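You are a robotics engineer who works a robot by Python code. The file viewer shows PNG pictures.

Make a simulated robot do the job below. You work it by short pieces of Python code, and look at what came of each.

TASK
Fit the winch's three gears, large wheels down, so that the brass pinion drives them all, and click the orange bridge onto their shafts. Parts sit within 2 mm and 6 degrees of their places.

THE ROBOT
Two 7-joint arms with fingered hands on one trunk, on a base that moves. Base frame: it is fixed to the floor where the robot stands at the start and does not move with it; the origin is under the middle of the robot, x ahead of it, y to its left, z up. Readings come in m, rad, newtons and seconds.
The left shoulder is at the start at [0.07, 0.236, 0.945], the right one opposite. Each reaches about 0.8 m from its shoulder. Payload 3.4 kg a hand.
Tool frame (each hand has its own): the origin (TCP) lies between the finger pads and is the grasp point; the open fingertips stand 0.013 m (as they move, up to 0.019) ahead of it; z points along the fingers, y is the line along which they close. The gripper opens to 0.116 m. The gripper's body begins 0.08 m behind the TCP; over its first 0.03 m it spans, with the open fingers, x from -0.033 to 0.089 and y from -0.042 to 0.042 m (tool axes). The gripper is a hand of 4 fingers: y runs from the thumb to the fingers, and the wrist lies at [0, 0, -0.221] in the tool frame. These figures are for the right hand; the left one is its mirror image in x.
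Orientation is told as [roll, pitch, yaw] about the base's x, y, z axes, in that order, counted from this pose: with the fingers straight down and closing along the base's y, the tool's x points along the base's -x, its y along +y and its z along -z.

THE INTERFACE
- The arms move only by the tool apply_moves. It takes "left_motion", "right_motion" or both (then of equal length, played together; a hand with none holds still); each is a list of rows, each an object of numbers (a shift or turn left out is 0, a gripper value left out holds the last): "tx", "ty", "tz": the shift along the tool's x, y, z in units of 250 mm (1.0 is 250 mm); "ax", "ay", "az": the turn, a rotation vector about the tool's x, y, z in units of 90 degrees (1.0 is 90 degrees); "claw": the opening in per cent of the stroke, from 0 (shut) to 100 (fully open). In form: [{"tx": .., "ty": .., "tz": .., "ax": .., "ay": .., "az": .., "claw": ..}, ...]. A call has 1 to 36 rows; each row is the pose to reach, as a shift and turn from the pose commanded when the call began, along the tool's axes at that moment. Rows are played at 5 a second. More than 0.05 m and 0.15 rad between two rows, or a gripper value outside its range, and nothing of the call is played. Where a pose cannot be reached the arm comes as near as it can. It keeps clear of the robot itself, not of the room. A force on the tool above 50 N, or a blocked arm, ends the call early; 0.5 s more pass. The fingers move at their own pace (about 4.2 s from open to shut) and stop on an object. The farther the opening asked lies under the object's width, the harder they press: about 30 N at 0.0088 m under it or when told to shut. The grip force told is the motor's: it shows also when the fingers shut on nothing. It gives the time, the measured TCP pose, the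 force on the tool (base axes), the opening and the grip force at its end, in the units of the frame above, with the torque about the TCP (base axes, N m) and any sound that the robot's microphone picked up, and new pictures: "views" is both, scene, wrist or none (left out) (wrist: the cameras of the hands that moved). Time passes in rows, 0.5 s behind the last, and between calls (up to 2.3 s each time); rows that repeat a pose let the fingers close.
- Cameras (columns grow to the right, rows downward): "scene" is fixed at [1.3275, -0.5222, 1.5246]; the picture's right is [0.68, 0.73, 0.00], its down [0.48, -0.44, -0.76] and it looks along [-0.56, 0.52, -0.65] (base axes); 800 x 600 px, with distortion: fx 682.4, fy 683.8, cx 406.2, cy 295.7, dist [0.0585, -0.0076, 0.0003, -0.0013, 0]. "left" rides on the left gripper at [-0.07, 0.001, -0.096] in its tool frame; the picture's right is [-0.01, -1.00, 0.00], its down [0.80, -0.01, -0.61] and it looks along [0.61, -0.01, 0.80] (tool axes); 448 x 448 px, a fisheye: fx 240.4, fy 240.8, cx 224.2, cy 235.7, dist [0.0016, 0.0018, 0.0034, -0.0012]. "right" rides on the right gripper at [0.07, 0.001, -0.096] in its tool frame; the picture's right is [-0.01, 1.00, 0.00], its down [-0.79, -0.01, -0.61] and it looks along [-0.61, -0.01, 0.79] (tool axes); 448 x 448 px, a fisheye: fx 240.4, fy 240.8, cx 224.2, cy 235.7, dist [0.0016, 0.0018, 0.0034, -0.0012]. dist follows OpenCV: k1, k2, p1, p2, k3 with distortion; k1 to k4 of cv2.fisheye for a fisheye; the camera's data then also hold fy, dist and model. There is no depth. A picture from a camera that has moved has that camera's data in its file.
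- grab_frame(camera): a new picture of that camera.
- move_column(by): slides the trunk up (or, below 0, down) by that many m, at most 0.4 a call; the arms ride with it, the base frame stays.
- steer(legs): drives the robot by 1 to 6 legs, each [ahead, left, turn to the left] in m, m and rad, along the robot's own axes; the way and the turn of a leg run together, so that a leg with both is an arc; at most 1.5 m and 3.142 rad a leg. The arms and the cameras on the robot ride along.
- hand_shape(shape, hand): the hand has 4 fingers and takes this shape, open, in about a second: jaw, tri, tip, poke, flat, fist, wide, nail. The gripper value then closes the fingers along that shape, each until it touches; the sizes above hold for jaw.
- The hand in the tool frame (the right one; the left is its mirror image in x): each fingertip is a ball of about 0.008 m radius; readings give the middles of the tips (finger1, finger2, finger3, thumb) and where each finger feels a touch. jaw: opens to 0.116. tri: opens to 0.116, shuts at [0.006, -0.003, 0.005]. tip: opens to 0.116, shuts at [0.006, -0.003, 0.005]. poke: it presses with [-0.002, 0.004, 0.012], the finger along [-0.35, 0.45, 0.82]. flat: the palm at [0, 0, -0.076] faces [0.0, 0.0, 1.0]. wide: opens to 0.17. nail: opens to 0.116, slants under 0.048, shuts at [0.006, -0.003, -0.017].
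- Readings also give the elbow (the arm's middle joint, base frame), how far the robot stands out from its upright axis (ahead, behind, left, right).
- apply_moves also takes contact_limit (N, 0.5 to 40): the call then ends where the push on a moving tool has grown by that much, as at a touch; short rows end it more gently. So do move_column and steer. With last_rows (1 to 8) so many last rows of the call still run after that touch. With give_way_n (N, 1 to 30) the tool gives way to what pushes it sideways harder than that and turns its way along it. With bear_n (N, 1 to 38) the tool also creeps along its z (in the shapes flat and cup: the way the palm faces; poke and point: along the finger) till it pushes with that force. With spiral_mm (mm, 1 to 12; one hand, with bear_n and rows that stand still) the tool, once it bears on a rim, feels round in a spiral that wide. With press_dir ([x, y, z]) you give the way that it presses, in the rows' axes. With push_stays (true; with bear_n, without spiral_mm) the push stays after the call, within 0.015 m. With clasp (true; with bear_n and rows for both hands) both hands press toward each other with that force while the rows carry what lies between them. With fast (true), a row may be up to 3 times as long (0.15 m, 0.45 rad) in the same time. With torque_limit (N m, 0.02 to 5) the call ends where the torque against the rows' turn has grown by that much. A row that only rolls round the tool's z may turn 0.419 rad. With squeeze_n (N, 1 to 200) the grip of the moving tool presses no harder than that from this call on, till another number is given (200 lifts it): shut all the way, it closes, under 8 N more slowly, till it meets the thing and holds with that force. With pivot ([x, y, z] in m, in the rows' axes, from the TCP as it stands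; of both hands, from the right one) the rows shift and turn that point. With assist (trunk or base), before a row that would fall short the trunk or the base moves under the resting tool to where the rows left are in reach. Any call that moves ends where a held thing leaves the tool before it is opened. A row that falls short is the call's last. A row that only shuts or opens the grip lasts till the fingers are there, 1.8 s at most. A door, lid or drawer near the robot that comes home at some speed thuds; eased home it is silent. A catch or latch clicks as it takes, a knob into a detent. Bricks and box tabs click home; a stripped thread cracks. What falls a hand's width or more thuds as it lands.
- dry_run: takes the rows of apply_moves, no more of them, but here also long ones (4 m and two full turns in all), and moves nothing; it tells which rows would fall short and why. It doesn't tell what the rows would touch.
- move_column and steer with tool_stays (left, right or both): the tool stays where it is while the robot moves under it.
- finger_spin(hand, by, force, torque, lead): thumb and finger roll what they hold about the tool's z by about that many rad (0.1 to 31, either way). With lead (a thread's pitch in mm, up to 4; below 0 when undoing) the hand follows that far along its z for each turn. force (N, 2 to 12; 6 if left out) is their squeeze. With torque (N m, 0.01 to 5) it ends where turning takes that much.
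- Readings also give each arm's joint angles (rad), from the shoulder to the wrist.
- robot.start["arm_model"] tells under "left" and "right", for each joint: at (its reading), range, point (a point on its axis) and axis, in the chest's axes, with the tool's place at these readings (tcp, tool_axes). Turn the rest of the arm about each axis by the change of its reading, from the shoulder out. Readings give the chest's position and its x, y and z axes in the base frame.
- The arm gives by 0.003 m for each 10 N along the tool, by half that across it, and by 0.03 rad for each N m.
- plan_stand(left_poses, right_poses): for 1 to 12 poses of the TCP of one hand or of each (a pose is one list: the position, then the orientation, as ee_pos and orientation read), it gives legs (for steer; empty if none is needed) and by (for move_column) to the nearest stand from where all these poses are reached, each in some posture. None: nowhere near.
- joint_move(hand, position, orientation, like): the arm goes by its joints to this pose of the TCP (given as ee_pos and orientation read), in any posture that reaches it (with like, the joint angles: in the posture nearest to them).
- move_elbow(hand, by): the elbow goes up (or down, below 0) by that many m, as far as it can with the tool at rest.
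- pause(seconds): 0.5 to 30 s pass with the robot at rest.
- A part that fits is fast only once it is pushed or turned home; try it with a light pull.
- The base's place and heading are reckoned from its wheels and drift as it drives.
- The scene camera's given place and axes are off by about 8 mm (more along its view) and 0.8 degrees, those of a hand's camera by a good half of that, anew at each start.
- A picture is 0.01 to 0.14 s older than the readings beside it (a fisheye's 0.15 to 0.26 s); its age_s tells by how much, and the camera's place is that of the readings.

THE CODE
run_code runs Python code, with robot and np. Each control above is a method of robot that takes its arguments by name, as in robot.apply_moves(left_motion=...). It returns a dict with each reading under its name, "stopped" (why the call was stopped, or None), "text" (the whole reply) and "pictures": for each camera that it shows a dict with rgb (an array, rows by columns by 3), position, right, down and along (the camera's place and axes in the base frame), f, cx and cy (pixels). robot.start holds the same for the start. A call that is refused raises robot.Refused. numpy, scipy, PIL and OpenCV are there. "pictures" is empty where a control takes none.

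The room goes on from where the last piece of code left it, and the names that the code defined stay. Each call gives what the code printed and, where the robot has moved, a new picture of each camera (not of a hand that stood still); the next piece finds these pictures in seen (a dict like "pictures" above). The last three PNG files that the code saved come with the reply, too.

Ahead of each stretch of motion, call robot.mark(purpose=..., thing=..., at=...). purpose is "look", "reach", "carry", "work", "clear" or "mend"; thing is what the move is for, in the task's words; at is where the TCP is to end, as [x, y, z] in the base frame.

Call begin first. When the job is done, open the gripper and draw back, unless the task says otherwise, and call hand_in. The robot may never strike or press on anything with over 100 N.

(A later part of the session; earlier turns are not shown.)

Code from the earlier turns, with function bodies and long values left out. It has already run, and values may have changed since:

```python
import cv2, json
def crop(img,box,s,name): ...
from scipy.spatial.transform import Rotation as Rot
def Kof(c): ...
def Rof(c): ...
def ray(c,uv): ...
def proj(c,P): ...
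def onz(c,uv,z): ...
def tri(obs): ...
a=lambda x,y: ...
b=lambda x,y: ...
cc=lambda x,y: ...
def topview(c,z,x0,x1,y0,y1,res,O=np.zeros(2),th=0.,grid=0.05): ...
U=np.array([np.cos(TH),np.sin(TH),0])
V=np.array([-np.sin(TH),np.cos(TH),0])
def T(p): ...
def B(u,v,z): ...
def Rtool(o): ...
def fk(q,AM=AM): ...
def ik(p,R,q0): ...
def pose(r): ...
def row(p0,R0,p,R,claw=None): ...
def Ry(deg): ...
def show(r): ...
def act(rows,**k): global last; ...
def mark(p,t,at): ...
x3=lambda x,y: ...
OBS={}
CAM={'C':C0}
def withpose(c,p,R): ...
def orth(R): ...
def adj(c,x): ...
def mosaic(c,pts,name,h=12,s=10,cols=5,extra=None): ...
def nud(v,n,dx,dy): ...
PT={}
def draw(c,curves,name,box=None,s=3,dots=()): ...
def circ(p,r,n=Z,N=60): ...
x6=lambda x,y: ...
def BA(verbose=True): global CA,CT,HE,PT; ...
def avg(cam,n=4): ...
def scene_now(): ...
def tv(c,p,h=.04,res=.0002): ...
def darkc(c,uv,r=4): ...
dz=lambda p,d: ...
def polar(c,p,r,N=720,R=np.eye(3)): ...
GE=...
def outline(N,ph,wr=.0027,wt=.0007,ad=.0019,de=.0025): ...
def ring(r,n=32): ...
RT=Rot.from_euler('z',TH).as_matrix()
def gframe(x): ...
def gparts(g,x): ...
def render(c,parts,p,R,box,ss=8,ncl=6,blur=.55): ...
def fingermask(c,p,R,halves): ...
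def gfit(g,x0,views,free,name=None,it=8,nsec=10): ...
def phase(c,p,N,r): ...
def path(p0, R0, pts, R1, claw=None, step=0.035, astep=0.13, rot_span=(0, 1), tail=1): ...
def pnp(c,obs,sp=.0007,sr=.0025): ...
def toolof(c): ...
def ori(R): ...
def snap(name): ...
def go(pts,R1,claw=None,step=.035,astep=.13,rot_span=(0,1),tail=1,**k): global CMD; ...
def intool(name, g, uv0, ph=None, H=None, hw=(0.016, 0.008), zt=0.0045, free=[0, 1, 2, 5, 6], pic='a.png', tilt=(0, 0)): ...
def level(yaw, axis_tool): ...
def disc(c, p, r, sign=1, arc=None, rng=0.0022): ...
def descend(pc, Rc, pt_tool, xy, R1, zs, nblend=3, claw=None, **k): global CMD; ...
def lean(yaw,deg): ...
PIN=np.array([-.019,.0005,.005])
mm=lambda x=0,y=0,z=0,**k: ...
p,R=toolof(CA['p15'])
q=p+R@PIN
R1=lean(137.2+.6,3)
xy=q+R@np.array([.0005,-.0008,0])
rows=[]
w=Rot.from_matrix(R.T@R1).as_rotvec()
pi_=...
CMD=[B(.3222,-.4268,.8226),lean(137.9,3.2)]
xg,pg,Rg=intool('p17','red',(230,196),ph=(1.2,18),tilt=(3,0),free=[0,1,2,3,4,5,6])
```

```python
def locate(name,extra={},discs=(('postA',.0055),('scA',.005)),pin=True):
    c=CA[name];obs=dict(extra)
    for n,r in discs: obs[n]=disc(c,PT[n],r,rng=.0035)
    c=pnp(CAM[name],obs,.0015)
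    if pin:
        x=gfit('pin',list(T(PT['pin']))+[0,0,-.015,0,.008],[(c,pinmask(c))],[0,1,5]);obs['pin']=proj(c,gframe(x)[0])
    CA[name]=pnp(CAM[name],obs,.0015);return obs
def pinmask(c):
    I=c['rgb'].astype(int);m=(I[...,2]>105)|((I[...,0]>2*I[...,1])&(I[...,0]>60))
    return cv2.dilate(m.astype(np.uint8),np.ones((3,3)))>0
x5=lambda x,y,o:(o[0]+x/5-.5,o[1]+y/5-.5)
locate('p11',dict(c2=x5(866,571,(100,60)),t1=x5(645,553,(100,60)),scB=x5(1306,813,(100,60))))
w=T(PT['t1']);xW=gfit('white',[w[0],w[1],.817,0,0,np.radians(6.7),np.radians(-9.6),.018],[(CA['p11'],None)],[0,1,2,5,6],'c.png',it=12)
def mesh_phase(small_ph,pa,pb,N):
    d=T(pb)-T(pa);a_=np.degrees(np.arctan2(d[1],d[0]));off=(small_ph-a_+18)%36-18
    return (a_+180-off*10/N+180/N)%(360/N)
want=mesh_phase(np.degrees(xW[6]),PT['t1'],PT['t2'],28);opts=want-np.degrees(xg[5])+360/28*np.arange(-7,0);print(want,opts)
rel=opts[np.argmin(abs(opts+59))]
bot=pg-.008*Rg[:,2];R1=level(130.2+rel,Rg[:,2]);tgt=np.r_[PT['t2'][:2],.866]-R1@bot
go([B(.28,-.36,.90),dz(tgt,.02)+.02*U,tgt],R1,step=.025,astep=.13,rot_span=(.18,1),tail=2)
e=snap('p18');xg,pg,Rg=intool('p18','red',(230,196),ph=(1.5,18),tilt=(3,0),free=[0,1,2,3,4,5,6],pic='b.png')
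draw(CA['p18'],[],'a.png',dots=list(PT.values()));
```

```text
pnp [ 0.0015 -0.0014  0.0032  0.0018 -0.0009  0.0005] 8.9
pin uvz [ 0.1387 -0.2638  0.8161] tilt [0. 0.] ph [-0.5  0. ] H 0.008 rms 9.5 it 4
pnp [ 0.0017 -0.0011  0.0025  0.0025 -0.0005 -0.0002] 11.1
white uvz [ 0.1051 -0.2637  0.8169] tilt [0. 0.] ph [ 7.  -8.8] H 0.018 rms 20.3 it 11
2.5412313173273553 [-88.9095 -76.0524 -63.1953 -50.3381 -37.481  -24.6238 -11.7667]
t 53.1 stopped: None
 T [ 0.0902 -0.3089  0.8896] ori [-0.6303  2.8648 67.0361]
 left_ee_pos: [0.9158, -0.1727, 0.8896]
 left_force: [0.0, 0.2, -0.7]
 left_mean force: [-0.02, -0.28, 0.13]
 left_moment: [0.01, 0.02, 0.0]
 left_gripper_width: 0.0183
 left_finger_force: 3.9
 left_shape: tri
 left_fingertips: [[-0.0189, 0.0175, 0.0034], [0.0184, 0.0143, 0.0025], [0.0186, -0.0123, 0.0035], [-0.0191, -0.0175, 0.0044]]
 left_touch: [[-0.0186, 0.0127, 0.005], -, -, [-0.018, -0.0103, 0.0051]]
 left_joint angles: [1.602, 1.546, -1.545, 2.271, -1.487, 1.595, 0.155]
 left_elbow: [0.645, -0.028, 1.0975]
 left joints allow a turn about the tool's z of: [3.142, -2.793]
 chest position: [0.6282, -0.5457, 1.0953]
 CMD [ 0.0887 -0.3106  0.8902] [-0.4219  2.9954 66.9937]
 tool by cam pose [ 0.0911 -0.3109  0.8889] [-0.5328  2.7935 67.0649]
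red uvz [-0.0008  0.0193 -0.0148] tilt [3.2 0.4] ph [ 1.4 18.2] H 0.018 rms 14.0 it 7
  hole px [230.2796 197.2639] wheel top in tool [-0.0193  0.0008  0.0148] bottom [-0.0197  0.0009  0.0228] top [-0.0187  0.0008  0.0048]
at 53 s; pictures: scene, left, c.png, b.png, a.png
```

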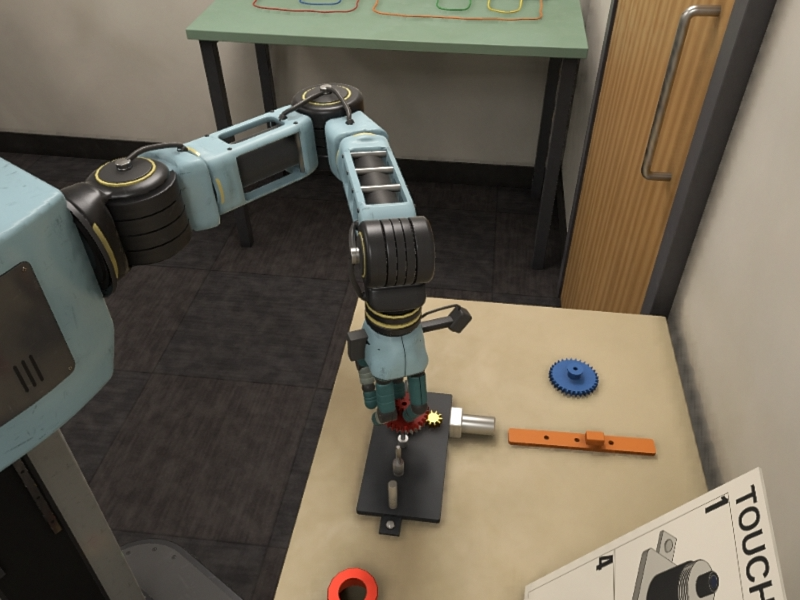

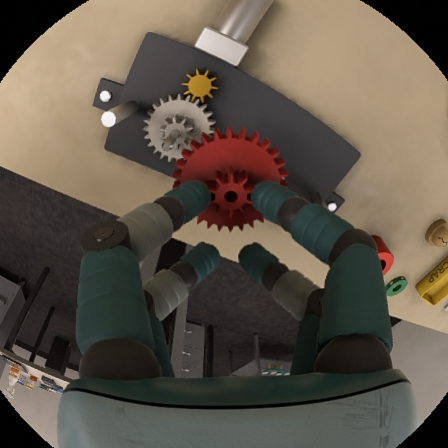

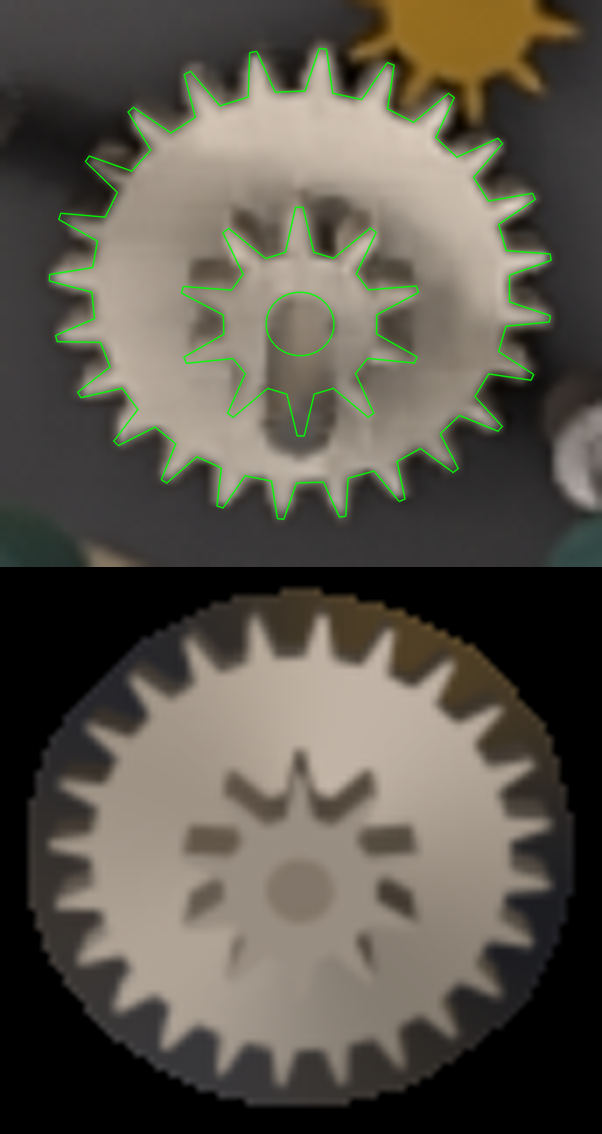

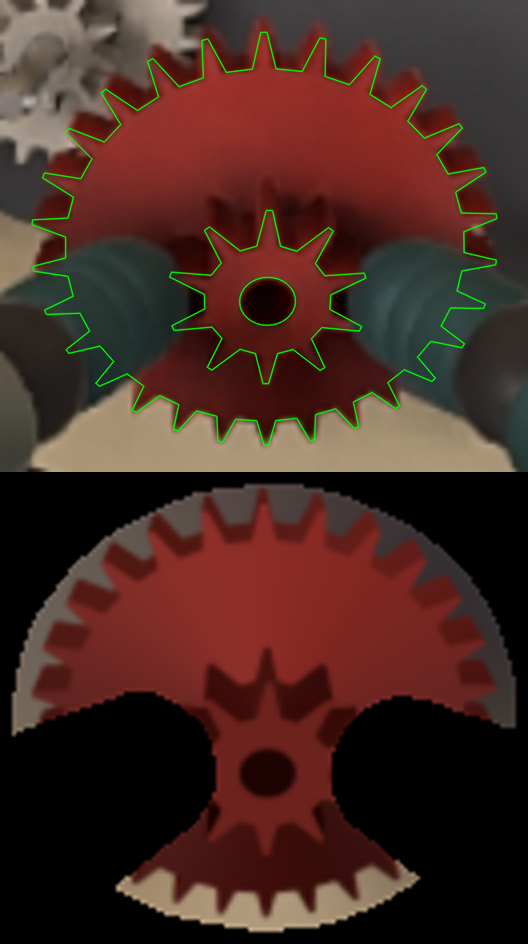

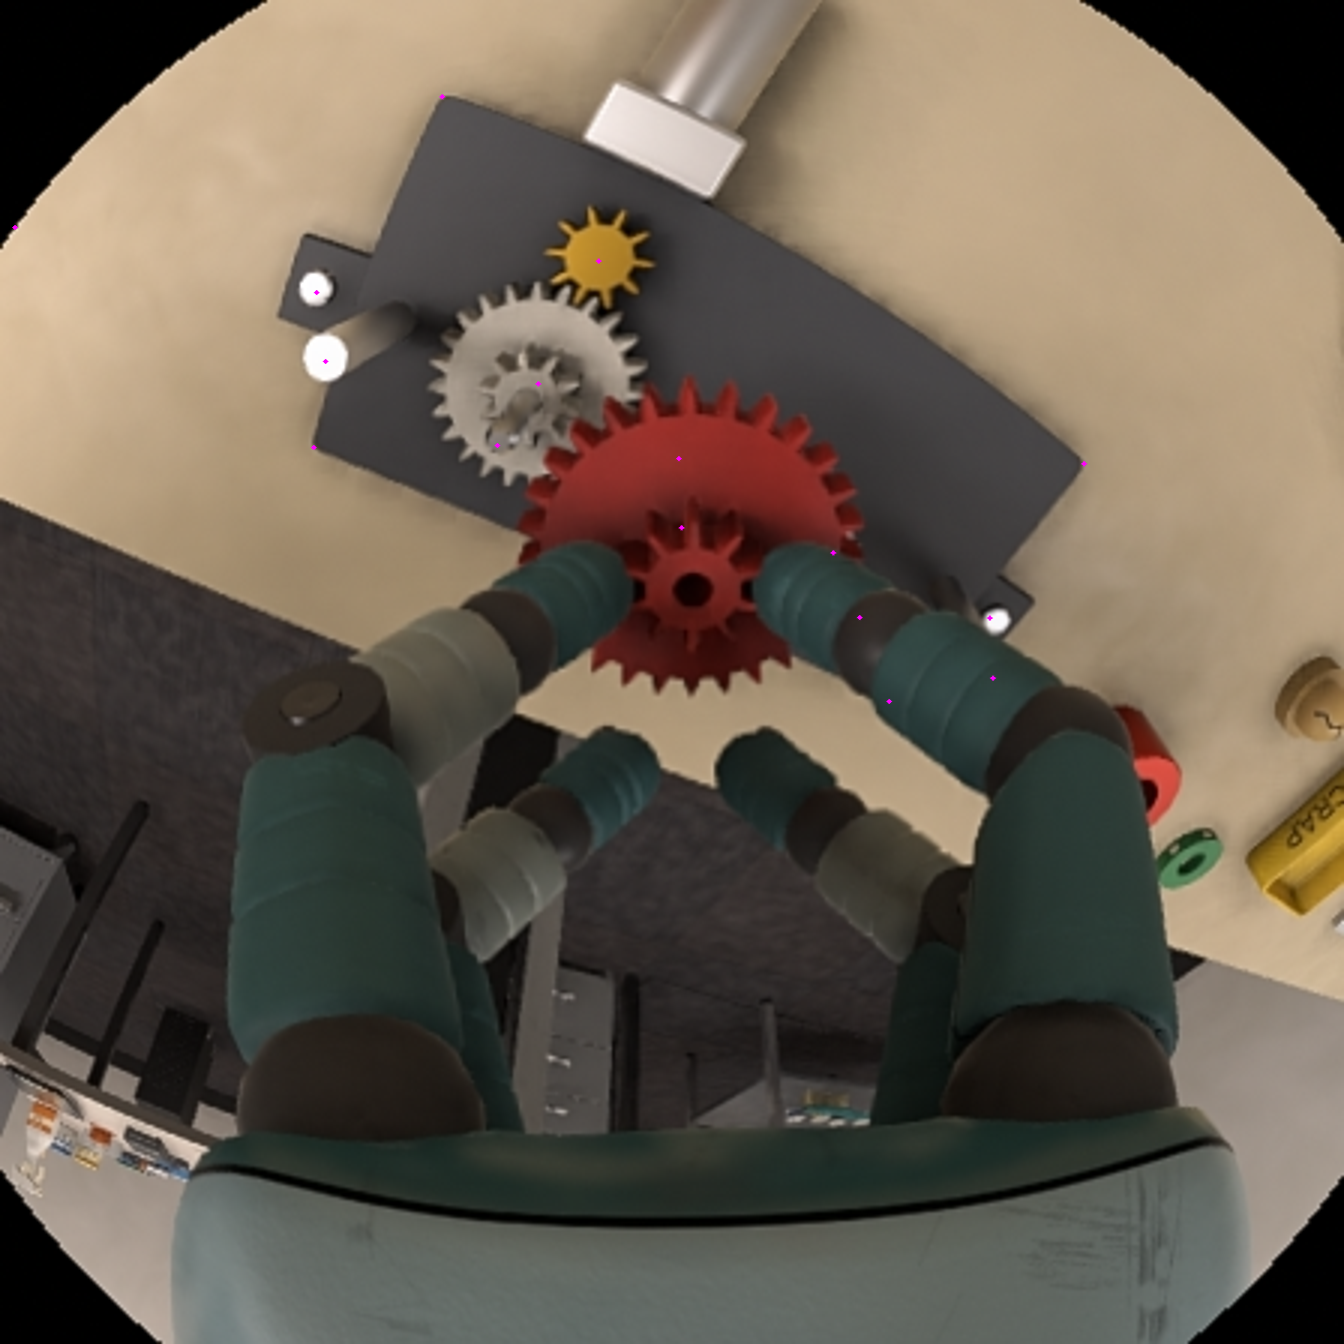

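```python
o=locate('p18',dict(k1=x3(311,447),k2=x3(443,92),k3=x3(1086,464),scB=x3(996,620)))
p,R=toolof(CA['p18']);bot=pg-.008*Rg[:,2];print(T(p),ori(R),'bottom',T(p+R@bot),'axis',RT.T@R@Rg[:,2],'shaft',T(PT['t2']))
assert np.linalg.norm((p+R@bot-PT['t2'])[:2])<.004
R1=level(130.2-62.3,Rg[:,2])
descend(p,R,bot,PT['t2'],R1,[.8645,.8625,.861]+list(np.arange(.8595,.850,-.0013))+list(np.arange(.848,.8355,-.003))+[.834,.834],contact_limit=3.)
e=snap('p19');draw(CA['p19'],[],'a.png',(70,60,350,300),5,dots=[PT[n] for n in ('pin','postA','t1','t2','t3')]);
```

```text
pnp [-0.0011 -0.0004  0.0024  0.0014  0.0008 -0.0004] 5.3
pin uvz [ 0.1389 -0.2639  0.8161] tilt [0. 0.] ph [-0.7  0. ] H 0.008 rms 12.7 it 5
pnp [-0.0005 -0.0002  0.0022  0.0019 -0.0003 -0.001 ] 7.0
[ 0.0899 -0.311   0.8869] [-0.4816  2.6829 67.1037] bottom [ 0.1062 -0.3019  0.8632] axis [-0.009 -0.002  1.   ] shaft [ 0.1047 -0.3018  0.8559]
t 56.9 stopped: None
 T [ 0.089  -0.3107  0.8607] ori [-0.5157  3.5523 67.5517]
 left_ee_pos: [0.916, -0.1749, 0.8607]
 left_force: [0.2, 0.1, -0.8]
 left_moment: [0.02, 0.01, 0.01]
 left_gripper_width: 0.0182
 left_finger_force: 2.9
 left_shape: tri
 left_fingertips: [[-0.0189, 0.0175, 0.0034], [0.0184, 0.0143, 0.0025], [0.0186, -0.0123, 0.0035], [-0.0191, -0.0175, 0.0044]]
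 left_touch: [[-0.0171, 0.0111, 0.0048], -, -, [-0.0189, -0.0109, 0.0055]]
 left_joint angles: [1.538, 1.543, -1.583, 2.267, -1.543, 1.52, 0.159]
 left_elbow: [0.645, -0.0276, 1.0911]
 left joints allow a turn about the tool's z of: [3.142, -2.793]
 chest position: [0.6281, -0.5457, 1.0953]
 tool by cam pose [ 0.0889 -0.3112  0.8602] [-0.2435  3.4014 67.5075]
at 57 s; pictures: scene, left, a.png
```

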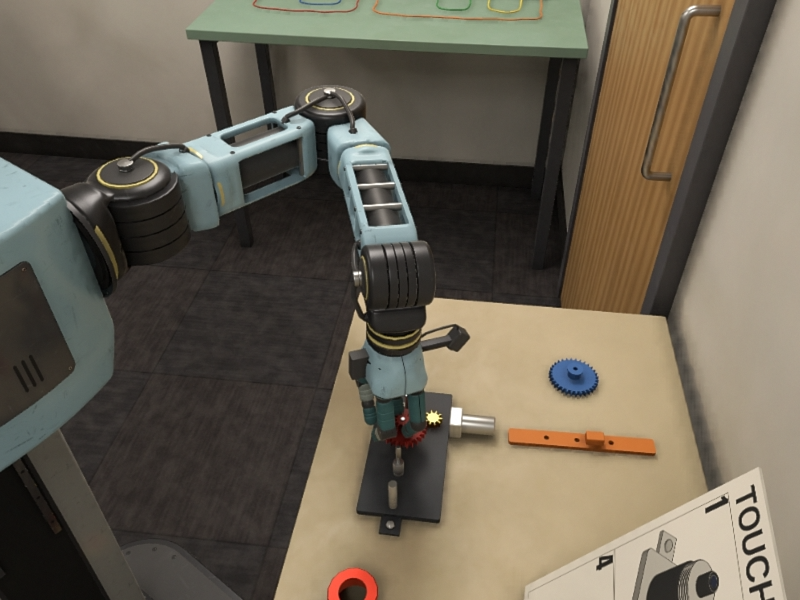

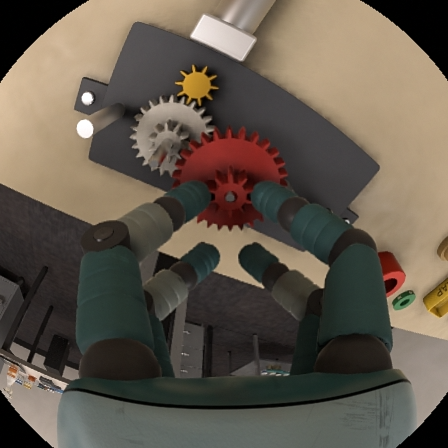

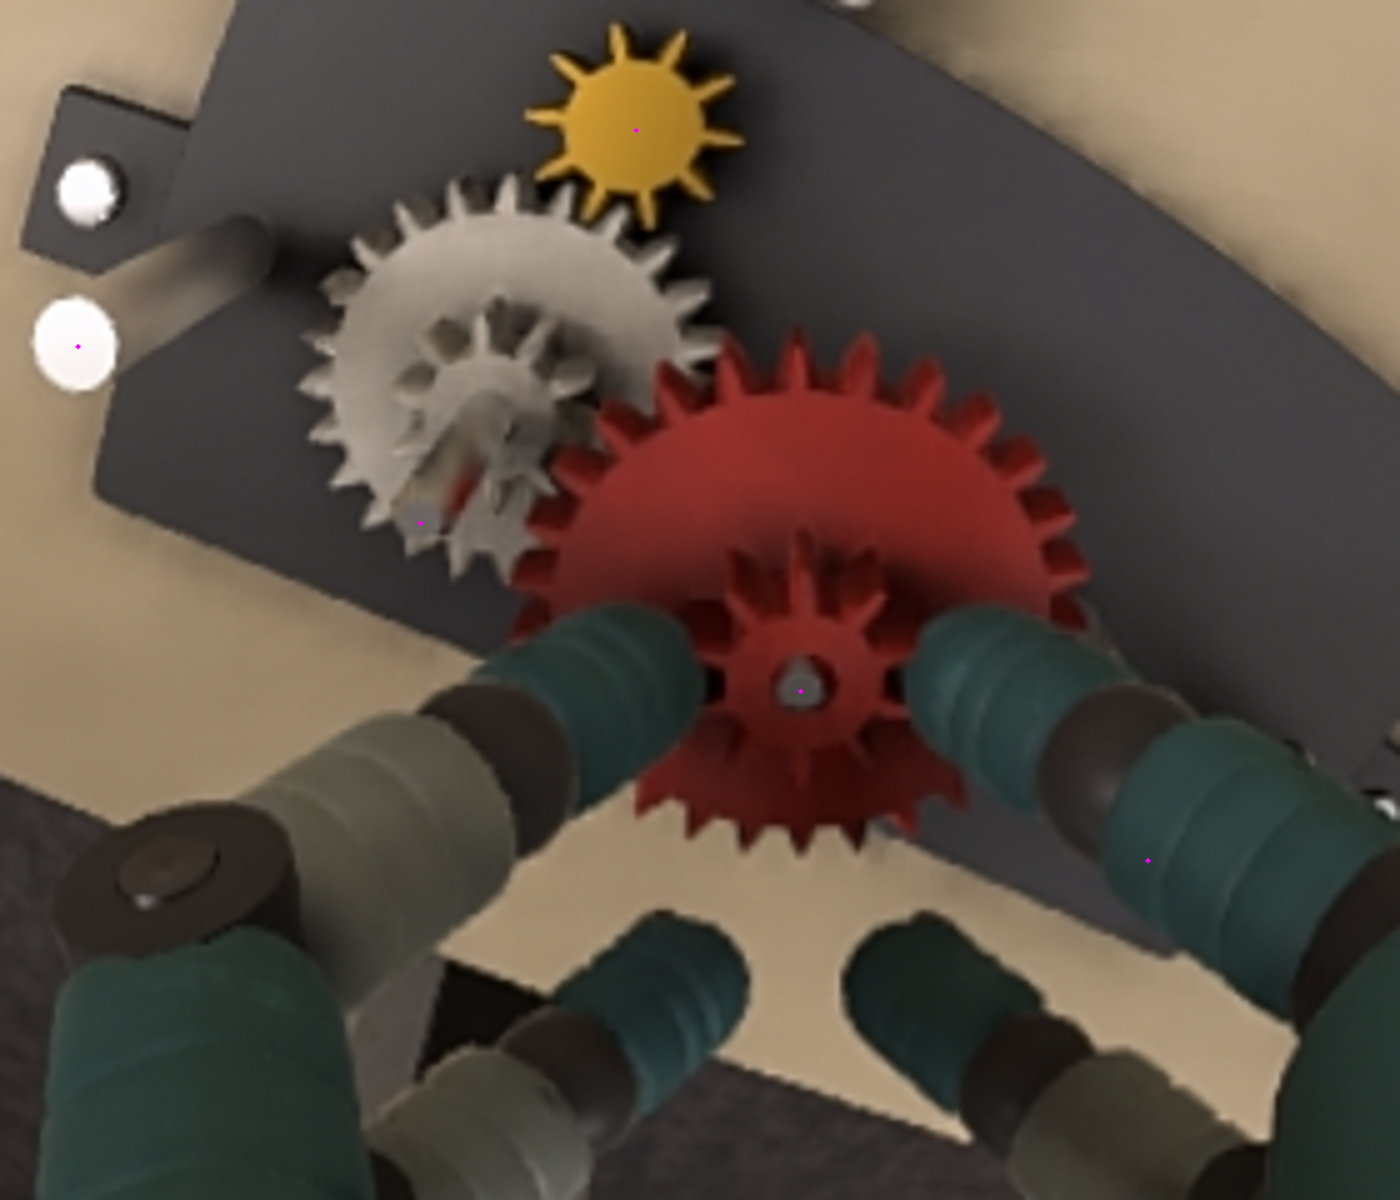

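```python
CMD[0]=dz(CMD[0],.0027)
descend(CMD[0],CMD[1],bot,PT['t2'],R1,[.834,.831,.8285,.827,.8255,.824,.822,.820,.8188,.8178,.8168,.8158,.8148,.814,.814],contact_limit=3.)
e=snap('p20');draw(CA['p20'],[],'a.png',(70,60,350,300),5,dots=[PT[n] for n in ('pin','postA','t1','t2','t3')]);
locate('p20');p,R=toolof(CA['p20']);xg,pg,Rg=intool('p20','red',(230,196),ph=(1.5,18),tilt=(3,0),free=[0,1,2,5,6],pic='b.png');print('wheel top',T(p+R@pg))
```

```text
t 59.8 stopped: stopped in row 12 (left hand): the force on the tool changed by as much as was asked; the commanded pose now lies on the row's line, as far along as the tool got
 T [ 0.0888 -0.3109  0.8424] ori [-0.3438  3.495  67.4371]
 left_ee_pos: [0.916, -0.1752, 0.8424]
 left_force: [-0.3, -0.3, 0.7]
 left_moment: [0.01, -0.01, 0.02]
 left_gripper_width: 0.0186
 left_finger_force: 2.9
 left_shape: tri
 left_fingertips: [[-0.0189, 0.0175, 0.0034], [0.0184, 0.0143, 0.0025], [0.0186, -0.0123, 0.0035], [-0.0187, -0.0155, 0.0042]]
 left_touch: [[-0.0179, 0.0117, 0.0055], -, -, [-0.0185, -0.0096, 0.0051]]
 left_joint angles: [1.496, 1.538, -1.607, 2.264, -1.587, 1.471, 0.161]
 left_elbow: [0.6455, -0.0282, 1.0907]
 left joints allow a turn about the tool's z of: [3.142, -2.793]
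 chest position: [0.6283, -0.5456, 1.0952]
 stopped in row 12 (left hand): the force on the tool changed by as much as was asked; the commanded pose now lies on the row's line, as far along as the tool got
 tool by cam pose [ 0.0882 -0.3108  0.8413] [-0.3707  3.3115 67.6013]
pnp [ 0.0011 -0.0001  0.0004 -0.0006  0.0015  0.0011] 1.2
pin uvz [ 0.1392 -0.2643  0.8161] tilt [0. 0.] ph [-0.7  0. ] H 0.008 rms 16.0 it 2
pnp [ 0.0012 -0.      0.0005 -0.001   0.0008  0.0022] 1.3
red uvz [ 0.0025  0.0174 -0.0176] tilt [3. 0.] ph [-3.2 15.9] H 0.018 rms 16.6 it 13
  hole px [236.4912 197.1741] wheel top in tool [-0.0174 -0.0025  0.0176] bottom [-0.0178 -0.0025  0.0256] top [-0.0169 -0.0025  0.0077]
wheel top [ 0.1042 -0.307   0.8224]
at 60 s; pictures: scene, left, a.png, b.png
```

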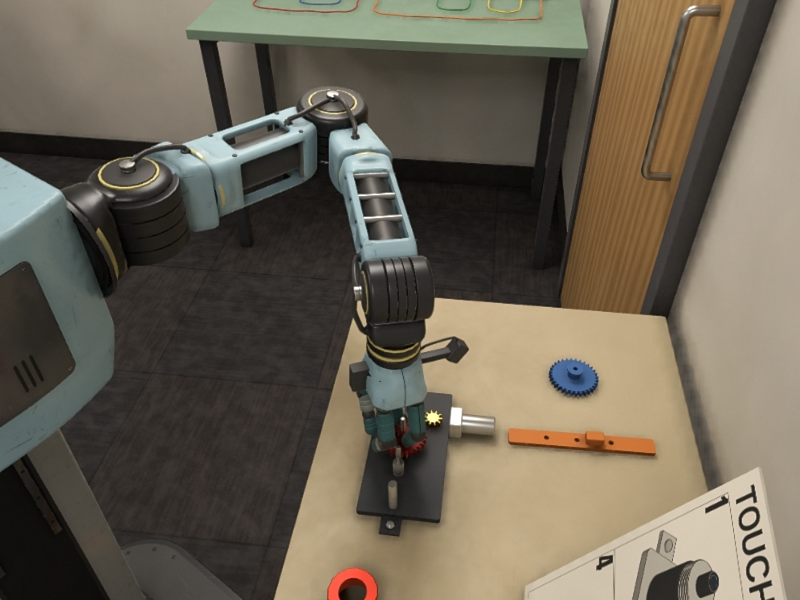

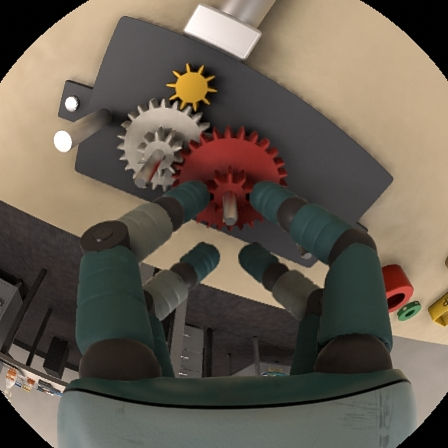

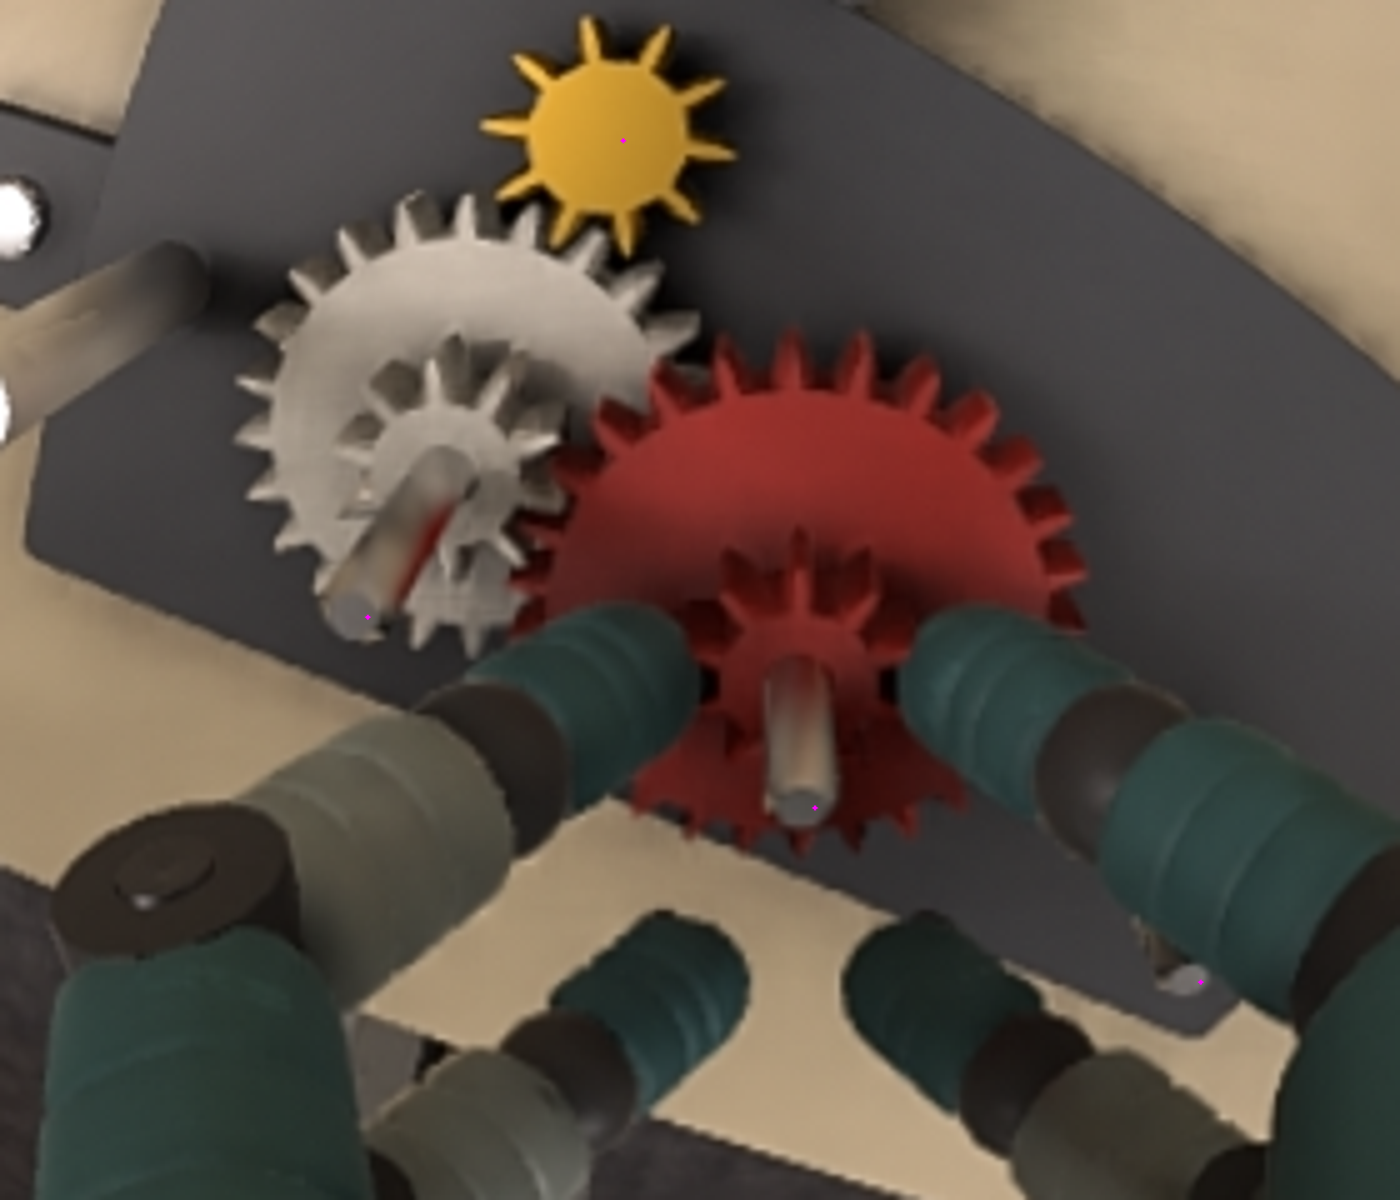

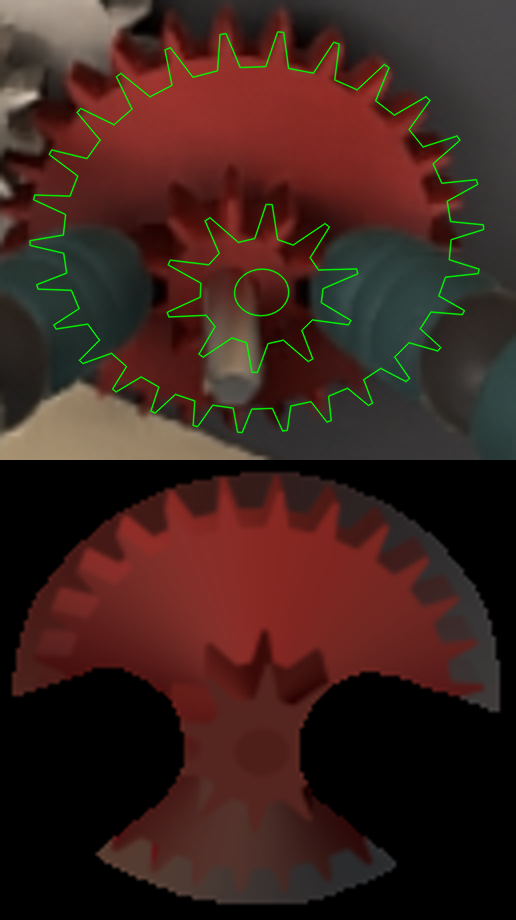

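```python
CMD=[B(.0887,-.3110,.8415),R1]
mark('clear','red gear',dz(CMD[0],.05))
rows=[dict(claw=27.)]+path(CMD[0],CMD[1],[dz(CMD[0],.05)],R1,step=.016);act(rows);CMD[0]=dz(CMD[0],.05)
e=snap('p21');locate('p21');c=CA['p21'];draw(c,[],'a.png',(70,40,350,280),5,dots=list(PT.values()))
p,R=toolof(c);fm=fingermask(c,p,R,(.024,.024))
w=T(PT['t2']);xR=gfit('red',[w[0],w[1],.8255,0,0,np.radians(-62.6+1.7),np.radians(-62.6+18.3),.018],[(c,fm)],[0,1,2,5,6],'b.png',it=12)
w=T(PT['blue']);Cs=e['C'];print(darkc(Cs,OBS['C']['blue']),OBS['C']['blue'])
xb=gfit('blue',[w[0],w[1],.8062,0,0,phase(CA['p2'],dz(PT['blue'],-.0128),32,.031),0,.021],[(CA['p2'],None),(Cs,None)],[0,1,2,5,7],'c.png',it=12)
want=mesh_phase(np.degrees(xR[6]),PT['t2'],PT['t3'],32);print(want)
```

```text
t 62.0 stopped: None
 T [ 0.0875 -0.3103  0.8916] ori [-0.3438  3.495  67.5517]
 left_ee_pos: [0.9146, -0.1755, 0.8916]
 left_force: [-0.6, -0.3, 1.5]
 left_moment: [-0.01, -0.02, 0.01]
 left_gripper_width: 0.0324
 left_finger_force: 0.1
 left_shape: tri
 left_fingertips: [[-0.0194, 0.024, 0.0028], [0.0188, 0.0233, 0.0043], [0.0188, -0.0233, 0.0049], [-0.0189, -0.0235, 0.0043]]
 left_joint angles: [1.567, 1.545, -1.503, 2.271, -1.473, 1.602, 0.168]
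 left_elbow: [0.6454, -0.028, 1.0963]
 left joints allow a turn about the tool's z of: [3.142, -2.793]
 chest position: [0.6282, -0.5458, 1.0953]
 tool by cam pose [ 0.0875 -0.3104  0.8898] [-0.3632  3.4092 67.5095]
pnp [ 0.0014 -0.0006  0.0009 -0.0006  0.0016  0.0011] 1.6
pin uvz [ 0.1392 -0.2644  0.8161] tilt [0. 0.] ph [-0.8  0. ] H 0.008 rms 13.3 it 2
pnp [ 0.0013 -0.0006  0.001  -0.0007  0.0014  0.0013] 1.7
red uvz [ 0.1044 -0.3024  0.8255] tilt [0. 0.] ph [-60.8 -43.6] H 0.018 rms 12.4 it 9
[574.8964 368.1926] (574.8333333333334, 368.1666666666667)
blue uvz [ 0.3277 -0.1584  0.8056] tilt [0. 0.] ph [2.5 0. ] H 0.0219 rms 9.7 it 3
1.387255475003883
at 62 s; pictures: scene, left, a.png, b.png, c.png
```

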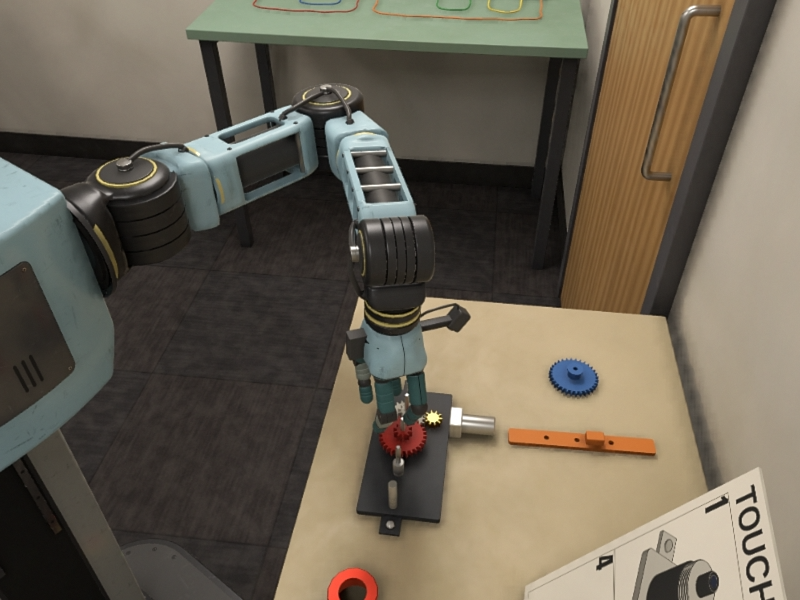

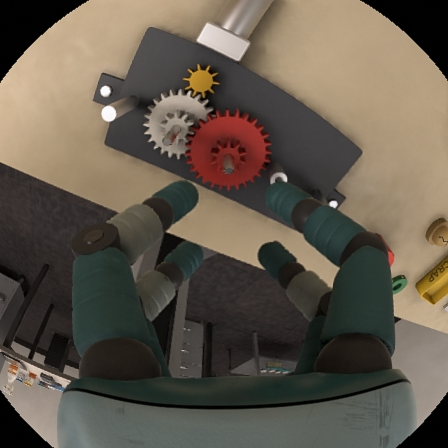

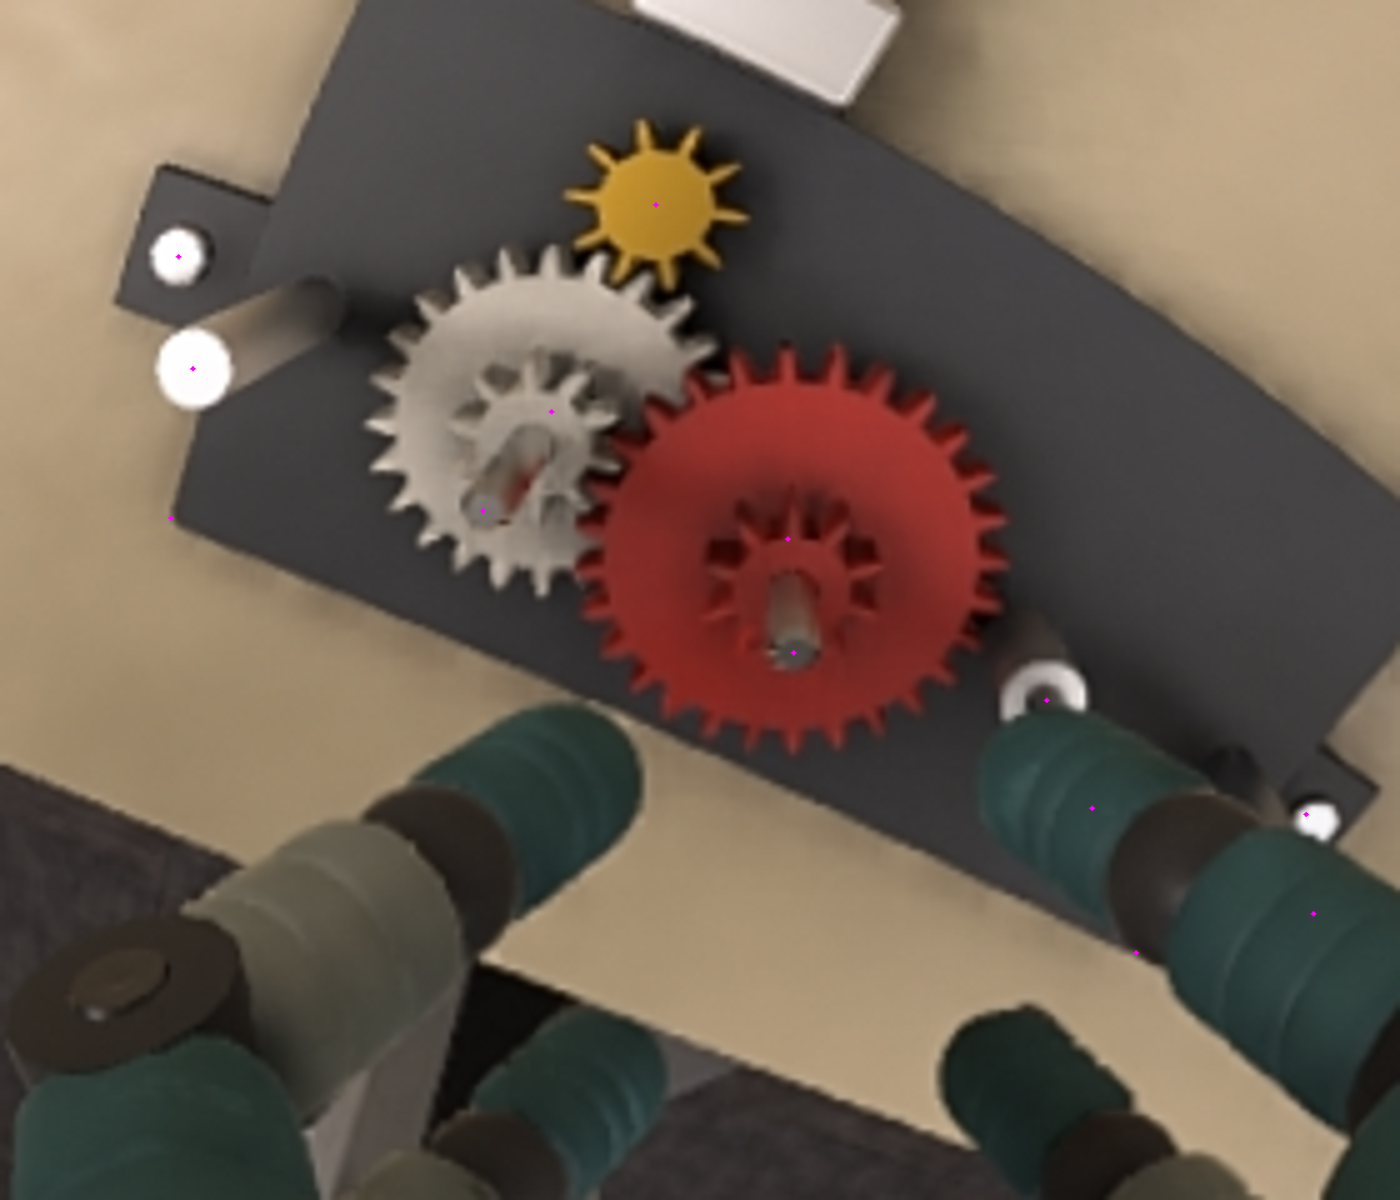

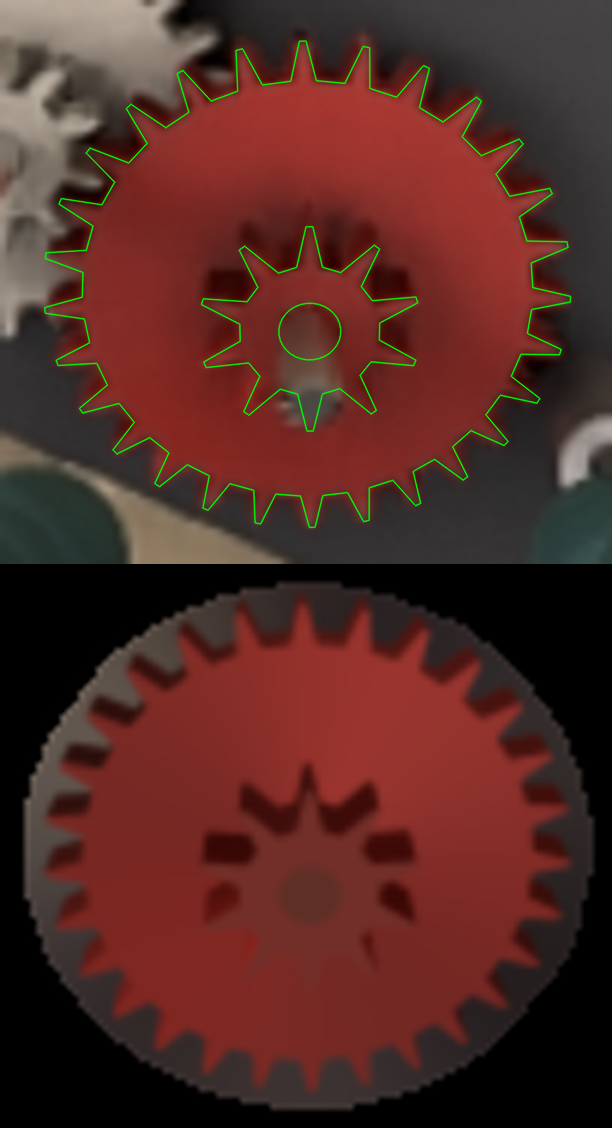

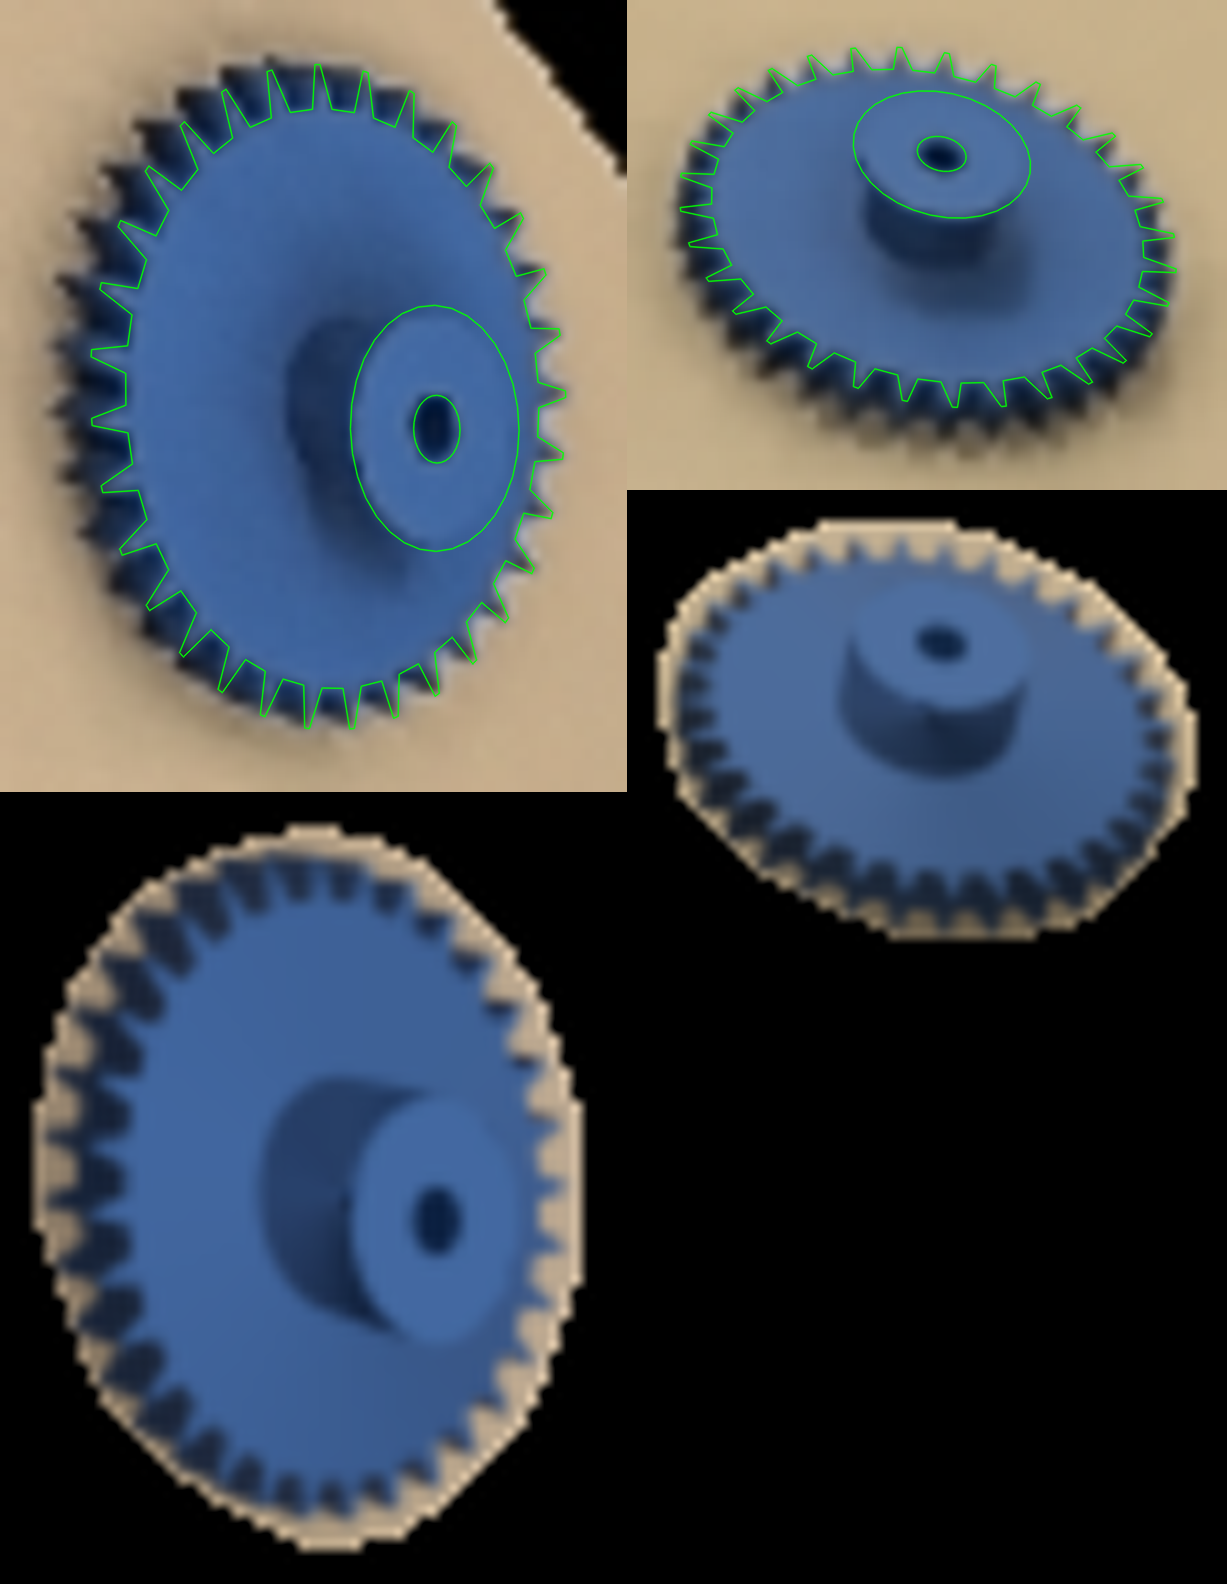

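```python
GE['blue']['H']=.0215
def gparts(g,x):
    G=GE[g];parts=[(outline(G['N'],x[5]),-.008,0,1,2)];h=x[7]-.008
    if G['n']: parts.append((outline(10,x[6]),0,h,3,4))
    elif G['n']==0: parts+=[(ring(.0092),0,h-.002,3,3),(ring(.012),h-.002,h,3,4)]
    if G['n'] is not None: parts.append((ring(.0033),h,h,5,5))
    return parts
R1=Ry(130.2-59);g=PT['blue'].copy();g[2]=.838;tgt=g-R1@PIN
mark('reach','blue gear',dz(tgt,-.022))
go([B(.27,-.20,.905),tgt],R1,claw=29.5,step=.035,tail=2);e=snap('p22');c=CA['p22'];draw(c,[],'a.png',dots=list(PT.values()))
p,R=toolof(c);fm=fingermask(c,p,R,(.025,.025));h=onz(c,darkc(c,proj(c,PT['blue']),9),PT['blue'][2]);x0=xb.copy();x0[:2]=T(h)[:2]
x=gfit('blue',x0,[(c,fm)],[0,1,2,5,7],'b.png',it=14);print('pinch now',T(p+R@PIN))
```

```text
t 64.5 stopped: None
 T [ 0.3107 -0.167   0.8426] ori [-0.1719  0.6303 70.9322]
 left_ee_pos: [0.9926, 0.078, 0.8426]
 left_force: [-0.1, 1.0, -0.2]
 left_mean force: [0.14, 0.28, -0.13]
 left_moment: [0.01, 0.0, -0.01]
 left_gripper_width: 0.035
 left_finger_force: 0.2
 left_shape: tri
 left_fingertips: [[-0.0191, 0.0263, 0.0055], [0.0192, 0.0249, 0.0042], [0.0189, -0.0252, 0.0059], [-0.0193, -0.0247, 0.0038]]
 left_joint angles: [1.497, 1.307, -1.574, 1.196, -1.552, 1.494, -0.616]
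 left_elbow: [0.7059, -0.0311, 1.0875]
 left joints allow a turn about the tool's z of: [2.269, -3.491]
 chest position: [0.6286, -0.5452, 1.0951]
 CMD [ 0.3116 -0.1684  0.843 ] [ 0.   0.  71.2]
 tool by cam pose [ 0.3127 -0.1671  0.8405] [-0.0602  0.3937 71.0595]
blue uvz [ 0.3295 -0.1566  0.8046] tilt [0. 0.] ph [2.6 0. ] H 0.0223 rms 13.5 it 13
pinch now [ 0.3287 -0.157   0.8353]
at 65 s; pictures: scene, left, a.png, b.png
```

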